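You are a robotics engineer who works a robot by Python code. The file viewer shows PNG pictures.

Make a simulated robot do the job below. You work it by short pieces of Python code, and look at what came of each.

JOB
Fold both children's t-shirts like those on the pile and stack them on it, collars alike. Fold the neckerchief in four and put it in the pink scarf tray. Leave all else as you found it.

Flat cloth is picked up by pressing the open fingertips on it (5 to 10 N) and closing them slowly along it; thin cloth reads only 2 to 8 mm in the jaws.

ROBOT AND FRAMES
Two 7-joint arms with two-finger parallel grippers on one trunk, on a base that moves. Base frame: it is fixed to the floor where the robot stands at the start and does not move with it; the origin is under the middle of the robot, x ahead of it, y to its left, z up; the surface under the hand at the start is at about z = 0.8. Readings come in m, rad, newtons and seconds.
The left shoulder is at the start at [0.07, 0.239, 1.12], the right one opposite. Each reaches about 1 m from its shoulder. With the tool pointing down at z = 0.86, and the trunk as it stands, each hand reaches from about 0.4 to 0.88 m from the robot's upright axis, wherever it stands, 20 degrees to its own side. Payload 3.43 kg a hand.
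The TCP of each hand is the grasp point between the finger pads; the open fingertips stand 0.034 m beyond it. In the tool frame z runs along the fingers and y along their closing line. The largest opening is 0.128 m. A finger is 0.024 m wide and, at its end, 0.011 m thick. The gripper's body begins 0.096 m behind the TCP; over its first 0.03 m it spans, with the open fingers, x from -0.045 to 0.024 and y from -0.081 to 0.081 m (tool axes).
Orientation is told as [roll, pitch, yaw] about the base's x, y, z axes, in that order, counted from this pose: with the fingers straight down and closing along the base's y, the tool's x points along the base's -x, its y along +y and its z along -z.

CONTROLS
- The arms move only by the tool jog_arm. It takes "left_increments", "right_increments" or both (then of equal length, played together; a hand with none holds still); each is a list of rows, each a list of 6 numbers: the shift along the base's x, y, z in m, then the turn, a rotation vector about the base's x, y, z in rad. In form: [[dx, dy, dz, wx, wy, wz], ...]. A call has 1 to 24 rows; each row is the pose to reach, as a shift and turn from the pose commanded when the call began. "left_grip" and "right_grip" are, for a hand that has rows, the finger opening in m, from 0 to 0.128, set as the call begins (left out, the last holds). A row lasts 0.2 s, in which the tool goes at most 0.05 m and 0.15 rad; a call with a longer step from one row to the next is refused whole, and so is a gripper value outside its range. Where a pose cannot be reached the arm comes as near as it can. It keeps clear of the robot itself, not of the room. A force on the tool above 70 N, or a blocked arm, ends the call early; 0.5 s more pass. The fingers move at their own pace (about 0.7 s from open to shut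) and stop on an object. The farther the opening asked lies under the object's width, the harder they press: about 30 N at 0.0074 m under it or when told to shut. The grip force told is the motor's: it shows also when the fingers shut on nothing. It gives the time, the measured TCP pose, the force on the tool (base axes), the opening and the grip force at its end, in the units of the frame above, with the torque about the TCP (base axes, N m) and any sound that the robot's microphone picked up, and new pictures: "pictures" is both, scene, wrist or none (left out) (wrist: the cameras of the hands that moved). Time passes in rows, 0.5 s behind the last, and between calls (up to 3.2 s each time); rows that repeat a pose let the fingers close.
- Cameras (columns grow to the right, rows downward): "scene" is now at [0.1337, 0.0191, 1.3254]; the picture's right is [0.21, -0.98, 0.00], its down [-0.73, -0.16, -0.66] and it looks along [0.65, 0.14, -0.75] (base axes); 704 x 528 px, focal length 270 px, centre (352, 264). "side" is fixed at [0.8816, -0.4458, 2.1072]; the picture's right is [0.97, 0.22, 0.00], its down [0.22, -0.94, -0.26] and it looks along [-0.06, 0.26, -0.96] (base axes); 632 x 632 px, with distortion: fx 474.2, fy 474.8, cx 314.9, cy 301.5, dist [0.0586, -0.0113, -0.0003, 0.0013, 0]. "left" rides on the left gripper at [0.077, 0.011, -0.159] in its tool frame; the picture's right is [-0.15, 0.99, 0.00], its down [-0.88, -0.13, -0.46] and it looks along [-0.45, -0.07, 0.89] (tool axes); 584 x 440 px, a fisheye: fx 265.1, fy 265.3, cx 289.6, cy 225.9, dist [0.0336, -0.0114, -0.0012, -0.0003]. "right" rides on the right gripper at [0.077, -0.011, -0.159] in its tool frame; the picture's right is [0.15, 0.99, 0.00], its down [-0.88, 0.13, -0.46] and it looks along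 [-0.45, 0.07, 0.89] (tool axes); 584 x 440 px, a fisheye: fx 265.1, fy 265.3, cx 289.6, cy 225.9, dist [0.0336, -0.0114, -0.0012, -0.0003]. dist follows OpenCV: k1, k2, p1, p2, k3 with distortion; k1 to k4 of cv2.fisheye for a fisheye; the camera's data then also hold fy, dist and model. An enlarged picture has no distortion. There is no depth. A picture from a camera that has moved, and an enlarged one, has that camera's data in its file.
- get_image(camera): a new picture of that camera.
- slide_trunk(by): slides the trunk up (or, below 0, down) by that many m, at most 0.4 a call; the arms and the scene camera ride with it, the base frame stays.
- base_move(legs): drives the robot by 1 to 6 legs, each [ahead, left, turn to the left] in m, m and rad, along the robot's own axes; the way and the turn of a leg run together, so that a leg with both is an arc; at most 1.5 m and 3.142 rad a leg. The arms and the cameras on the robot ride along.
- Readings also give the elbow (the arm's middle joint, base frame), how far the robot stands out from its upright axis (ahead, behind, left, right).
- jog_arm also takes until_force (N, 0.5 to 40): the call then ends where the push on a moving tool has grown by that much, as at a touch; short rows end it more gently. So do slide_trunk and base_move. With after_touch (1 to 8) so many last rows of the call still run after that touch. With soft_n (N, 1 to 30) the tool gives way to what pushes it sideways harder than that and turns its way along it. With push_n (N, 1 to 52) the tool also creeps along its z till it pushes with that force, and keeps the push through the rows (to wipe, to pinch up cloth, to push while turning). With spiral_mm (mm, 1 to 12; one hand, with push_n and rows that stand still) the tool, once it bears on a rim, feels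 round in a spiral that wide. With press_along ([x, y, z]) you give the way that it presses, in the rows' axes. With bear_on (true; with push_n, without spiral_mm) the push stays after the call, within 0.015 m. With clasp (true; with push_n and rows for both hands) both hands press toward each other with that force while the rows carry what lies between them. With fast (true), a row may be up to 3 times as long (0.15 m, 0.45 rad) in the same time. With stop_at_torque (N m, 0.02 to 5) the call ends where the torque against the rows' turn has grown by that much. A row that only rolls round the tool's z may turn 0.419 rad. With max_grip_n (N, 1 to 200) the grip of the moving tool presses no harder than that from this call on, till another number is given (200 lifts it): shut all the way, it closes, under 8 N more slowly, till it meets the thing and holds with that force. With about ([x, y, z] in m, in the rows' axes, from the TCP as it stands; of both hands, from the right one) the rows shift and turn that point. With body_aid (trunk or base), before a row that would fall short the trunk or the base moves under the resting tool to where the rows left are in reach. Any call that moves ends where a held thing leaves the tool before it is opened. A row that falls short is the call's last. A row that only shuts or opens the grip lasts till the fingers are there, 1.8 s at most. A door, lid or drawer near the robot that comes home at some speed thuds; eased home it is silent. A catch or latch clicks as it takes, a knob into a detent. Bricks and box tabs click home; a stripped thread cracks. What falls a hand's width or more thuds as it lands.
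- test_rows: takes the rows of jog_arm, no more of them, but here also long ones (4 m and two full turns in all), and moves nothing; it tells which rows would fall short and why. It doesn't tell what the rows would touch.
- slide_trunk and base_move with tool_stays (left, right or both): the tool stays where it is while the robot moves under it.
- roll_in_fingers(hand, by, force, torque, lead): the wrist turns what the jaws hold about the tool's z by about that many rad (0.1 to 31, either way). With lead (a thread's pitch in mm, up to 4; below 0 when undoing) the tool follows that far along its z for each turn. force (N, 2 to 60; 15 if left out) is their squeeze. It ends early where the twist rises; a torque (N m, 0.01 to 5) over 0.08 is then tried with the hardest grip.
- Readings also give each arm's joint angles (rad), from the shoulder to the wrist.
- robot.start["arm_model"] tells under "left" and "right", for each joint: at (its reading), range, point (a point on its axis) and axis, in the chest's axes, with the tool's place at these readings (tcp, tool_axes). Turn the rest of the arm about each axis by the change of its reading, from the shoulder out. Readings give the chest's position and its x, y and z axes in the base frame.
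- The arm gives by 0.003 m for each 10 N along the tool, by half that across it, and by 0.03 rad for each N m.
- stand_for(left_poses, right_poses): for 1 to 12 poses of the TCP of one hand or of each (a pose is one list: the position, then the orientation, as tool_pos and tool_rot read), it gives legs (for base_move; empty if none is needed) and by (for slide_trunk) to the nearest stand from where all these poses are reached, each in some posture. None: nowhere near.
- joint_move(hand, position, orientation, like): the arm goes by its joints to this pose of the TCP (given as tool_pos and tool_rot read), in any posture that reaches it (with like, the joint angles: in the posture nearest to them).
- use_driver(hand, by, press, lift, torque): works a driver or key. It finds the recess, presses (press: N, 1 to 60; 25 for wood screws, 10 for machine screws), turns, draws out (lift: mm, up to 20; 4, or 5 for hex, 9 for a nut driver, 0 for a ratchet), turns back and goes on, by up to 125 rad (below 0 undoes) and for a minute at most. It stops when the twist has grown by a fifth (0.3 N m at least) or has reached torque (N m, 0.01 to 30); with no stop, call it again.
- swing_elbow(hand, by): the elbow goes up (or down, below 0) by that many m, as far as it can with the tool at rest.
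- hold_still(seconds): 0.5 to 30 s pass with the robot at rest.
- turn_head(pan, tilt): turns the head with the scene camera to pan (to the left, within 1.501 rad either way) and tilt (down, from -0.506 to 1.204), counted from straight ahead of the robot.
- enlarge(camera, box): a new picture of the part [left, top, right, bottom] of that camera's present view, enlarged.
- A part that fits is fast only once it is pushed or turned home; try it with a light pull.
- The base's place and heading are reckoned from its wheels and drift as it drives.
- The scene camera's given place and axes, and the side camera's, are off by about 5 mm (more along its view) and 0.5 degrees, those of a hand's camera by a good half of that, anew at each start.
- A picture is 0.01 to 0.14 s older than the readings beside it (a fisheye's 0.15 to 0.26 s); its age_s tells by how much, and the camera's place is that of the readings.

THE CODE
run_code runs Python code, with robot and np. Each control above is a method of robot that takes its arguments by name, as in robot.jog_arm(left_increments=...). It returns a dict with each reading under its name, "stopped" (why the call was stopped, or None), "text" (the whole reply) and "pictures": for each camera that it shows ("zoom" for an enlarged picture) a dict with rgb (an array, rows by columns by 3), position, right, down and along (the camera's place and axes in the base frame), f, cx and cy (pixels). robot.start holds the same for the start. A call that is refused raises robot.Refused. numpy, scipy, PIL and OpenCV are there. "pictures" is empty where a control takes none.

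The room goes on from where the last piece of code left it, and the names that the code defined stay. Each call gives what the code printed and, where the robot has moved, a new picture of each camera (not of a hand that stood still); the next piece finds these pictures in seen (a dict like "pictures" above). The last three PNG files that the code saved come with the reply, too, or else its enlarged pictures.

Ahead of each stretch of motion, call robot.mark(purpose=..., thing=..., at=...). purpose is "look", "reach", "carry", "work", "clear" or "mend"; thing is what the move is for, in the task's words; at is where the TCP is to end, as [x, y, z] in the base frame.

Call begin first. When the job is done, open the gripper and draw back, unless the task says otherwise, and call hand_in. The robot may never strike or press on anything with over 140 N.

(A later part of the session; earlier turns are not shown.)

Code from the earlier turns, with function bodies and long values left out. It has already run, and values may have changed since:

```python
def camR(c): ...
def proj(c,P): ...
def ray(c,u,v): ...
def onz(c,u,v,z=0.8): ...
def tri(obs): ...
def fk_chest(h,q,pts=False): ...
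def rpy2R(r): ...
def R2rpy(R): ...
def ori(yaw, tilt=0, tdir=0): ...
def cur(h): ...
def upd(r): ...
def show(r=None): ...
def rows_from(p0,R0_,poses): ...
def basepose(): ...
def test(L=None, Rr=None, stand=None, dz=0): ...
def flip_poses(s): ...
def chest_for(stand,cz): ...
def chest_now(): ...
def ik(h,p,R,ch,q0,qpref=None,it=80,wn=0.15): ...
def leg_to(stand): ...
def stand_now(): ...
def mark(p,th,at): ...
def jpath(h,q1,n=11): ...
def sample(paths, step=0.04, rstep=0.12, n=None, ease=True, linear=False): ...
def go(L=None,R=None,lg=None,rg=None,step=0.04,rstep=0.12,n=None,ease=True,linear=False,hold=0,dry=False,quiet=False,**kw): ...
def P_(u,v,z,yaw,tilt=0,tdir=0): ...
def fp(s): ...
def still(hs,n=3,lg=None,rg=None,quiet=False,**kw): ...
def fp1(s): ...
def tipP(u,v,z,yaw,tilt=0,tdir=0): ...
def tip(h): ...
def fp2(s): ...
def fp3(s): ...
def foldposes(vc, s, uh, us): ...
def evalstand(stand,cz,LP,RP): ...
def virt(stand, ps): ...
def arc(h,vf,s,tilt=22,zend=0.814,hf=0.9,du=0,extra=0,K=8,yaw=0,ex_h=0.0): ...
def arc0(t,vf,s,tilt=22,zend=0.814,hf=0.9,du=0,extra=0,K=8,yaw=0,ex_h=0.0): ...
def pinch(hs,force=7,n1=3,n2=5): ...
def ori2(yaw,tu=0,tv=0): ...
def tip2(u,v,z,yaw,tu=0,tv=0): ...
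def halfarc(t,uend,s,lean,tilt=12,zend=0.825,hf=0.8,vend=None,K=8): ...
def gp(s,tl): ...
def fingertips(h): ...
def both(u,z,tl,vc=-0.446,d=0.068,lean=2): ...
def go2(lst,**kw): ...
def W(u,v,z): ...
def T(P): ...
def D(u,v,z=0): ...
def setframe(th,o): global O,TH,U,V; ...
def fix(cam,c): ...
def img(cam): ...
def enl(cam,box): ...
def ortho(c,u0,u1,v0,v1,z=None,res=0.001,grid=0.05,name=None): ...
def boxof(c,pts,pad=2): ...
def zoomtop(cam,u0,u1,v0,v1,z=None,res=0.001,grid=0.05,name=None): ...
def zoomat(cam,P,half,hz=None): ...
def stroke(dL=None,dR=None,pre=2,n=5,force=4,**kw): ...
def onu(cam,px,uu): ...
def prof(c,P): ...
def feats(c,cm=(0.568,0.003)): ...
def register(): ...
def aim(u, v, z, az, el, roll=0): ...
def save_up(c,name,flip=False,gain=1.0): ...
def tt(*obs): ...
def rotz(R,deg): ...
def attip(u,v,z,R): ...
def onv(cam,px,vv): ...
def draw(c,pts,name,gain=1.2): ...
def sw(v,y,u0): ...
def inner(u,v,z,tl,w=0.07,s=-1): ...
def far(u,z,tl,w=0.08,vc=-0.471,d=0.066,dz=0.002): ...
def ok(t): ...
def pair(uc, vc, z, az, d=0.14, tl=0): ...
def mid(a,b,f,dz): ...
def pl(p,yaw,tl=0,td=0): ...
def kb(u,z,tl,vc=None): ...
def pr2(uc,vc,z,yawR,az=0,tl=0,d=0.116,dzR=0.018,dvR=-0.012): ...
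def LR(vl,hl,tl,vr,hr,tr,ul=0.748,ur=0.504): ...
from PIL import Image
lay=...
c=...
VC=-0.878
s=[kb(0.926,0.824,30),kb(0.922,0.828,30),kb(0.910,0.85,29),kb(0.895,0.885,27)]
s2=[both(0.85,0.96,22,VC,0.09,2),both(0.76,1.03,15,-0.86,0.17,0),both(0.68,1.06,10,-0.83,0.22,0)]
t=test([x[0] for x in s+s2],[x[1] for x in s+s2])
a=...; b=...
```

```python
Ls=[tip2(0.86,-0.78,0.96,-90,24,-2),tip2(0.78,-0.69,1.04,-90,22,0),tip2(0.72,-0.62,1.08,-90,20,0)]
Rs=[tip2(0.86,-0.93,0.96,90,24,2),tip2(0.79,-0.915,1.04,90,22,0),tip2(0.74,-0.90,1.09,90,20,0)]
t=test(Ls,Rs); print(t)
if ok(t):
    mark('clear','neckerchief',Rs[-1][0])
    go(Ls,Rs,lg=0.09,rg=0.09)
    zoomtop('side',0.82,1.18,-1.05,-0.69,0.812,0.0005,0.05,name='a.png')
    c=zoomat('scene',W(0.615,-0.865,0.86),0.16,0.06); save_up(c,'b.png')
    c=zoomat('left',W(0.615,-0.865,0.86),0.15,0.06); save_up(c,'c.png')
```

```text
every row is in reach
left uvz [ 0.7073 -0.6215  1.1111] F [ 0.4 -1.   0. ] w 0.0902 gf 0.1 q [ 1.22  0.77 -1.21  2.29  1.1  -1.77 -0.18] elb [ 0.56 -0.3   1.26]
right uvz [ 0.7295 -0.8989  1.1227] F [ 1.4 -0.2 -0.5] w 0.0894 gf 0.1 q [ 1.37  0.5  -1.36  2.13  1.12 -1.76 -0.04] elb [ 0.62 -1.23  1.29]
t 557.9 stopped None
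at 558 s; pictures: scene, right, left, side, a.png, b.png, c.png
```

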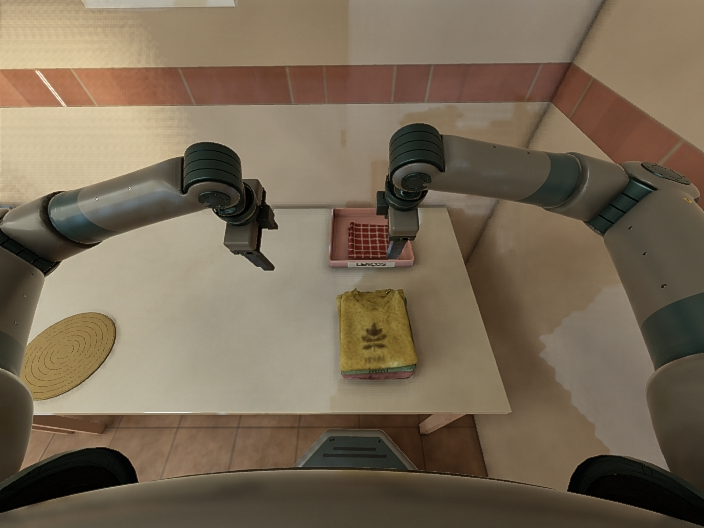

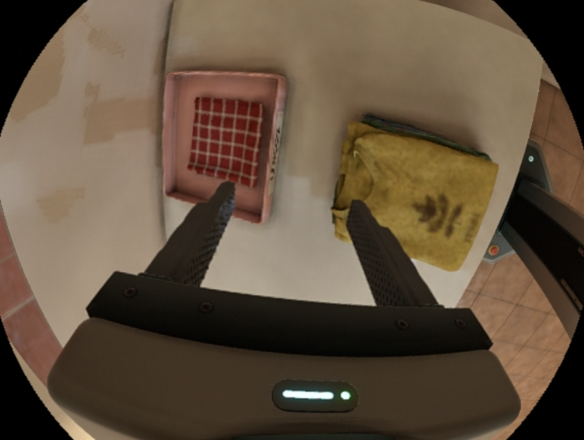

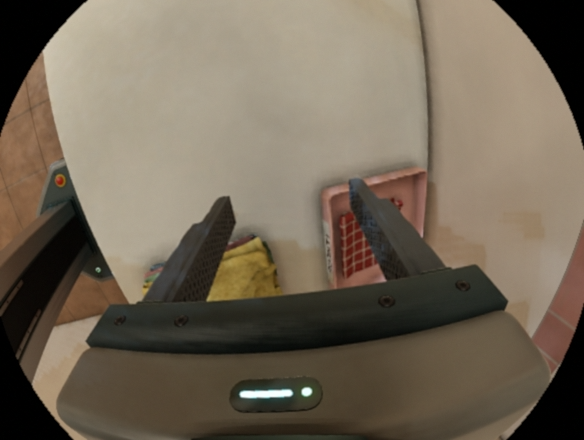

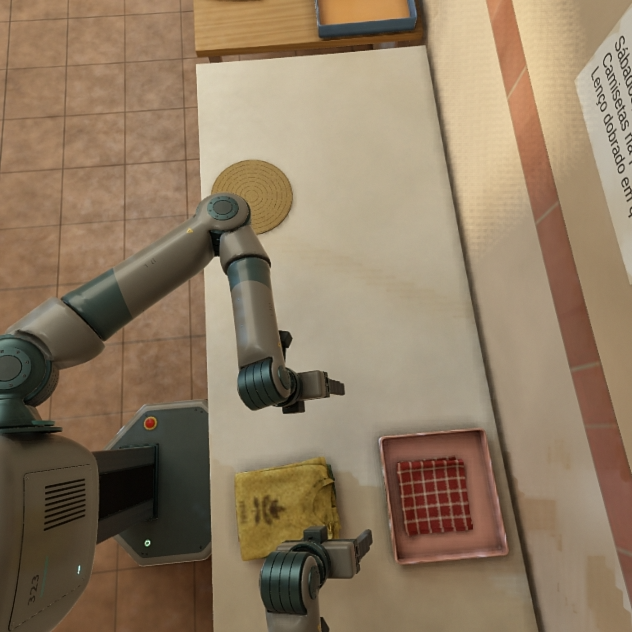

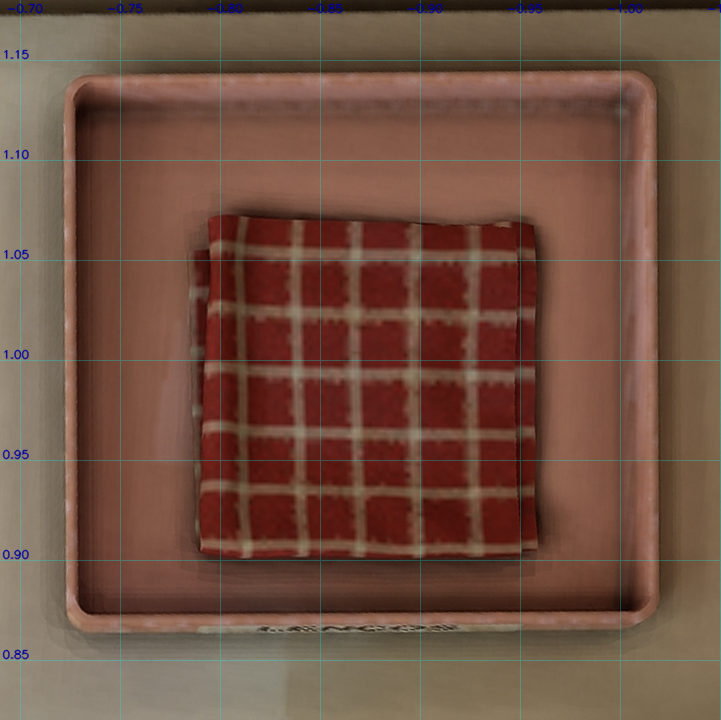

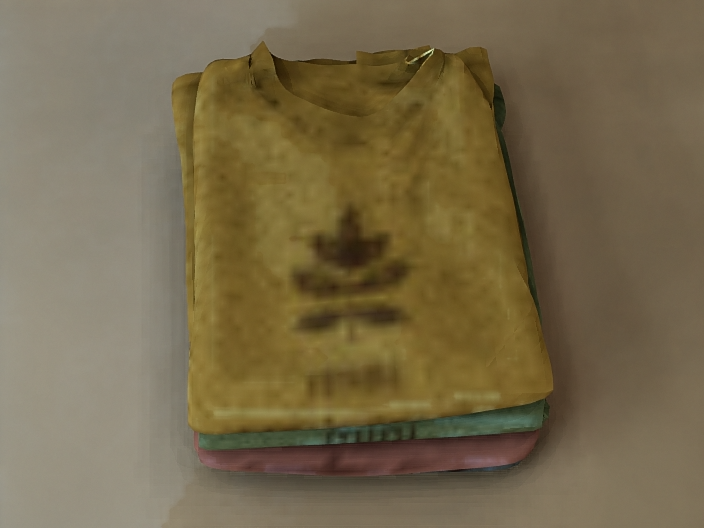

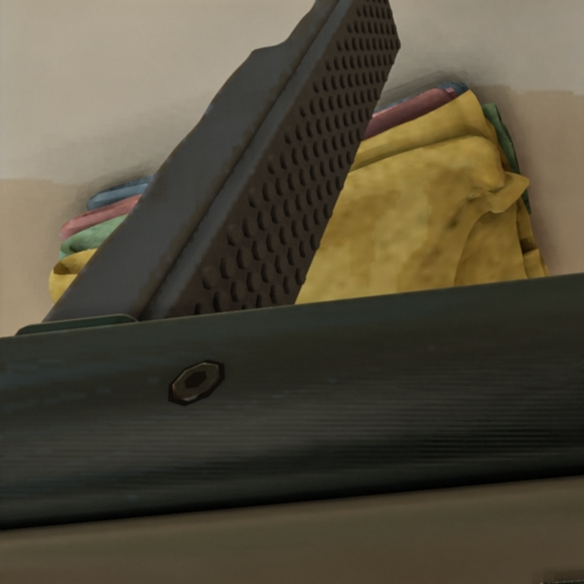

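```python
s0=robot.start['pictures']['side']['rgb']; s1=img('side')['rgb']
Image.fromarray(np.hstack([s0,s1])).save('a.png')
c=zoomat('right',W(0.615,-0.865,0.87),0.15,0.04); save_up(c,'b.png')
```

```text
at 558 s; pictures: a.png, b.png
```

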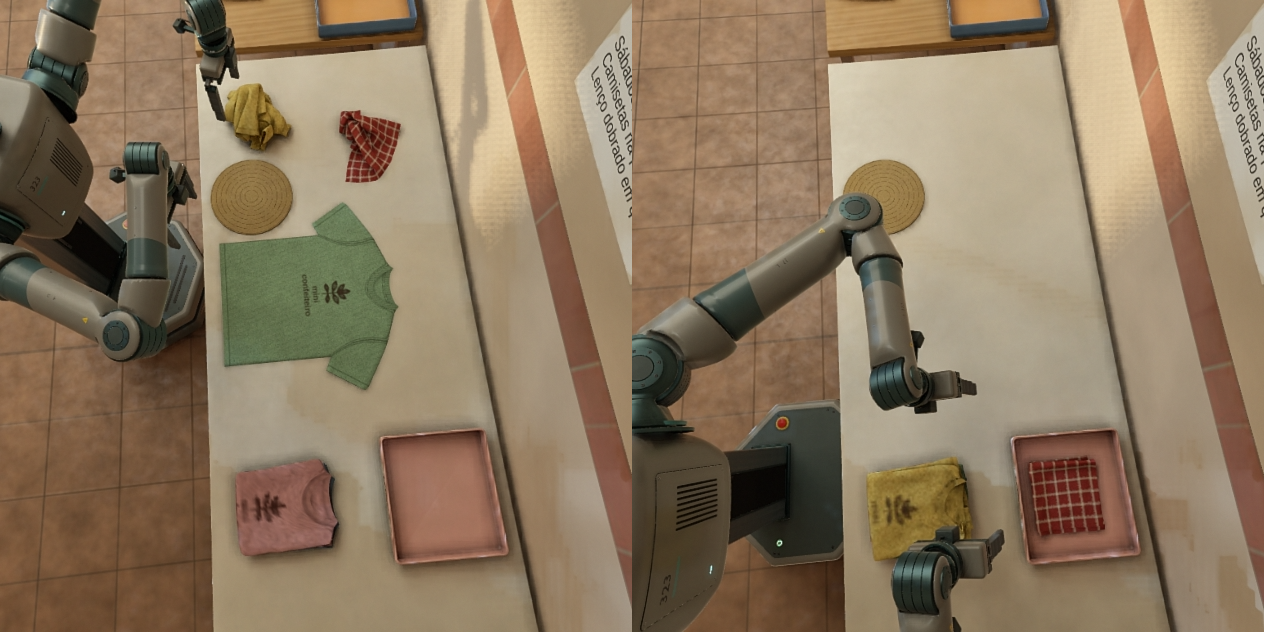

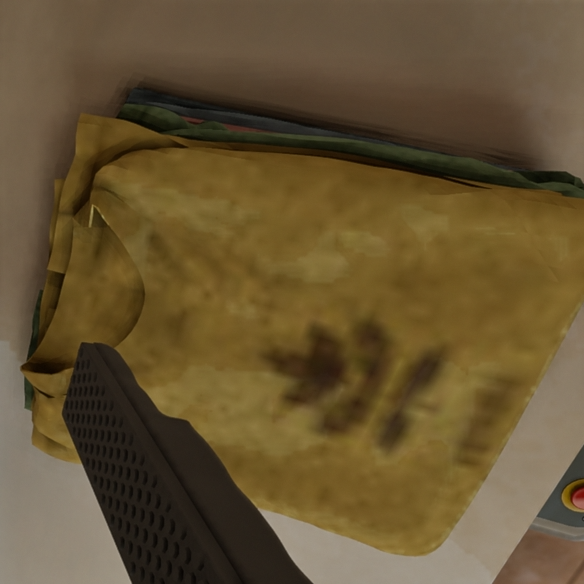

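Request:
hand_in()

```text
Handed in.
```

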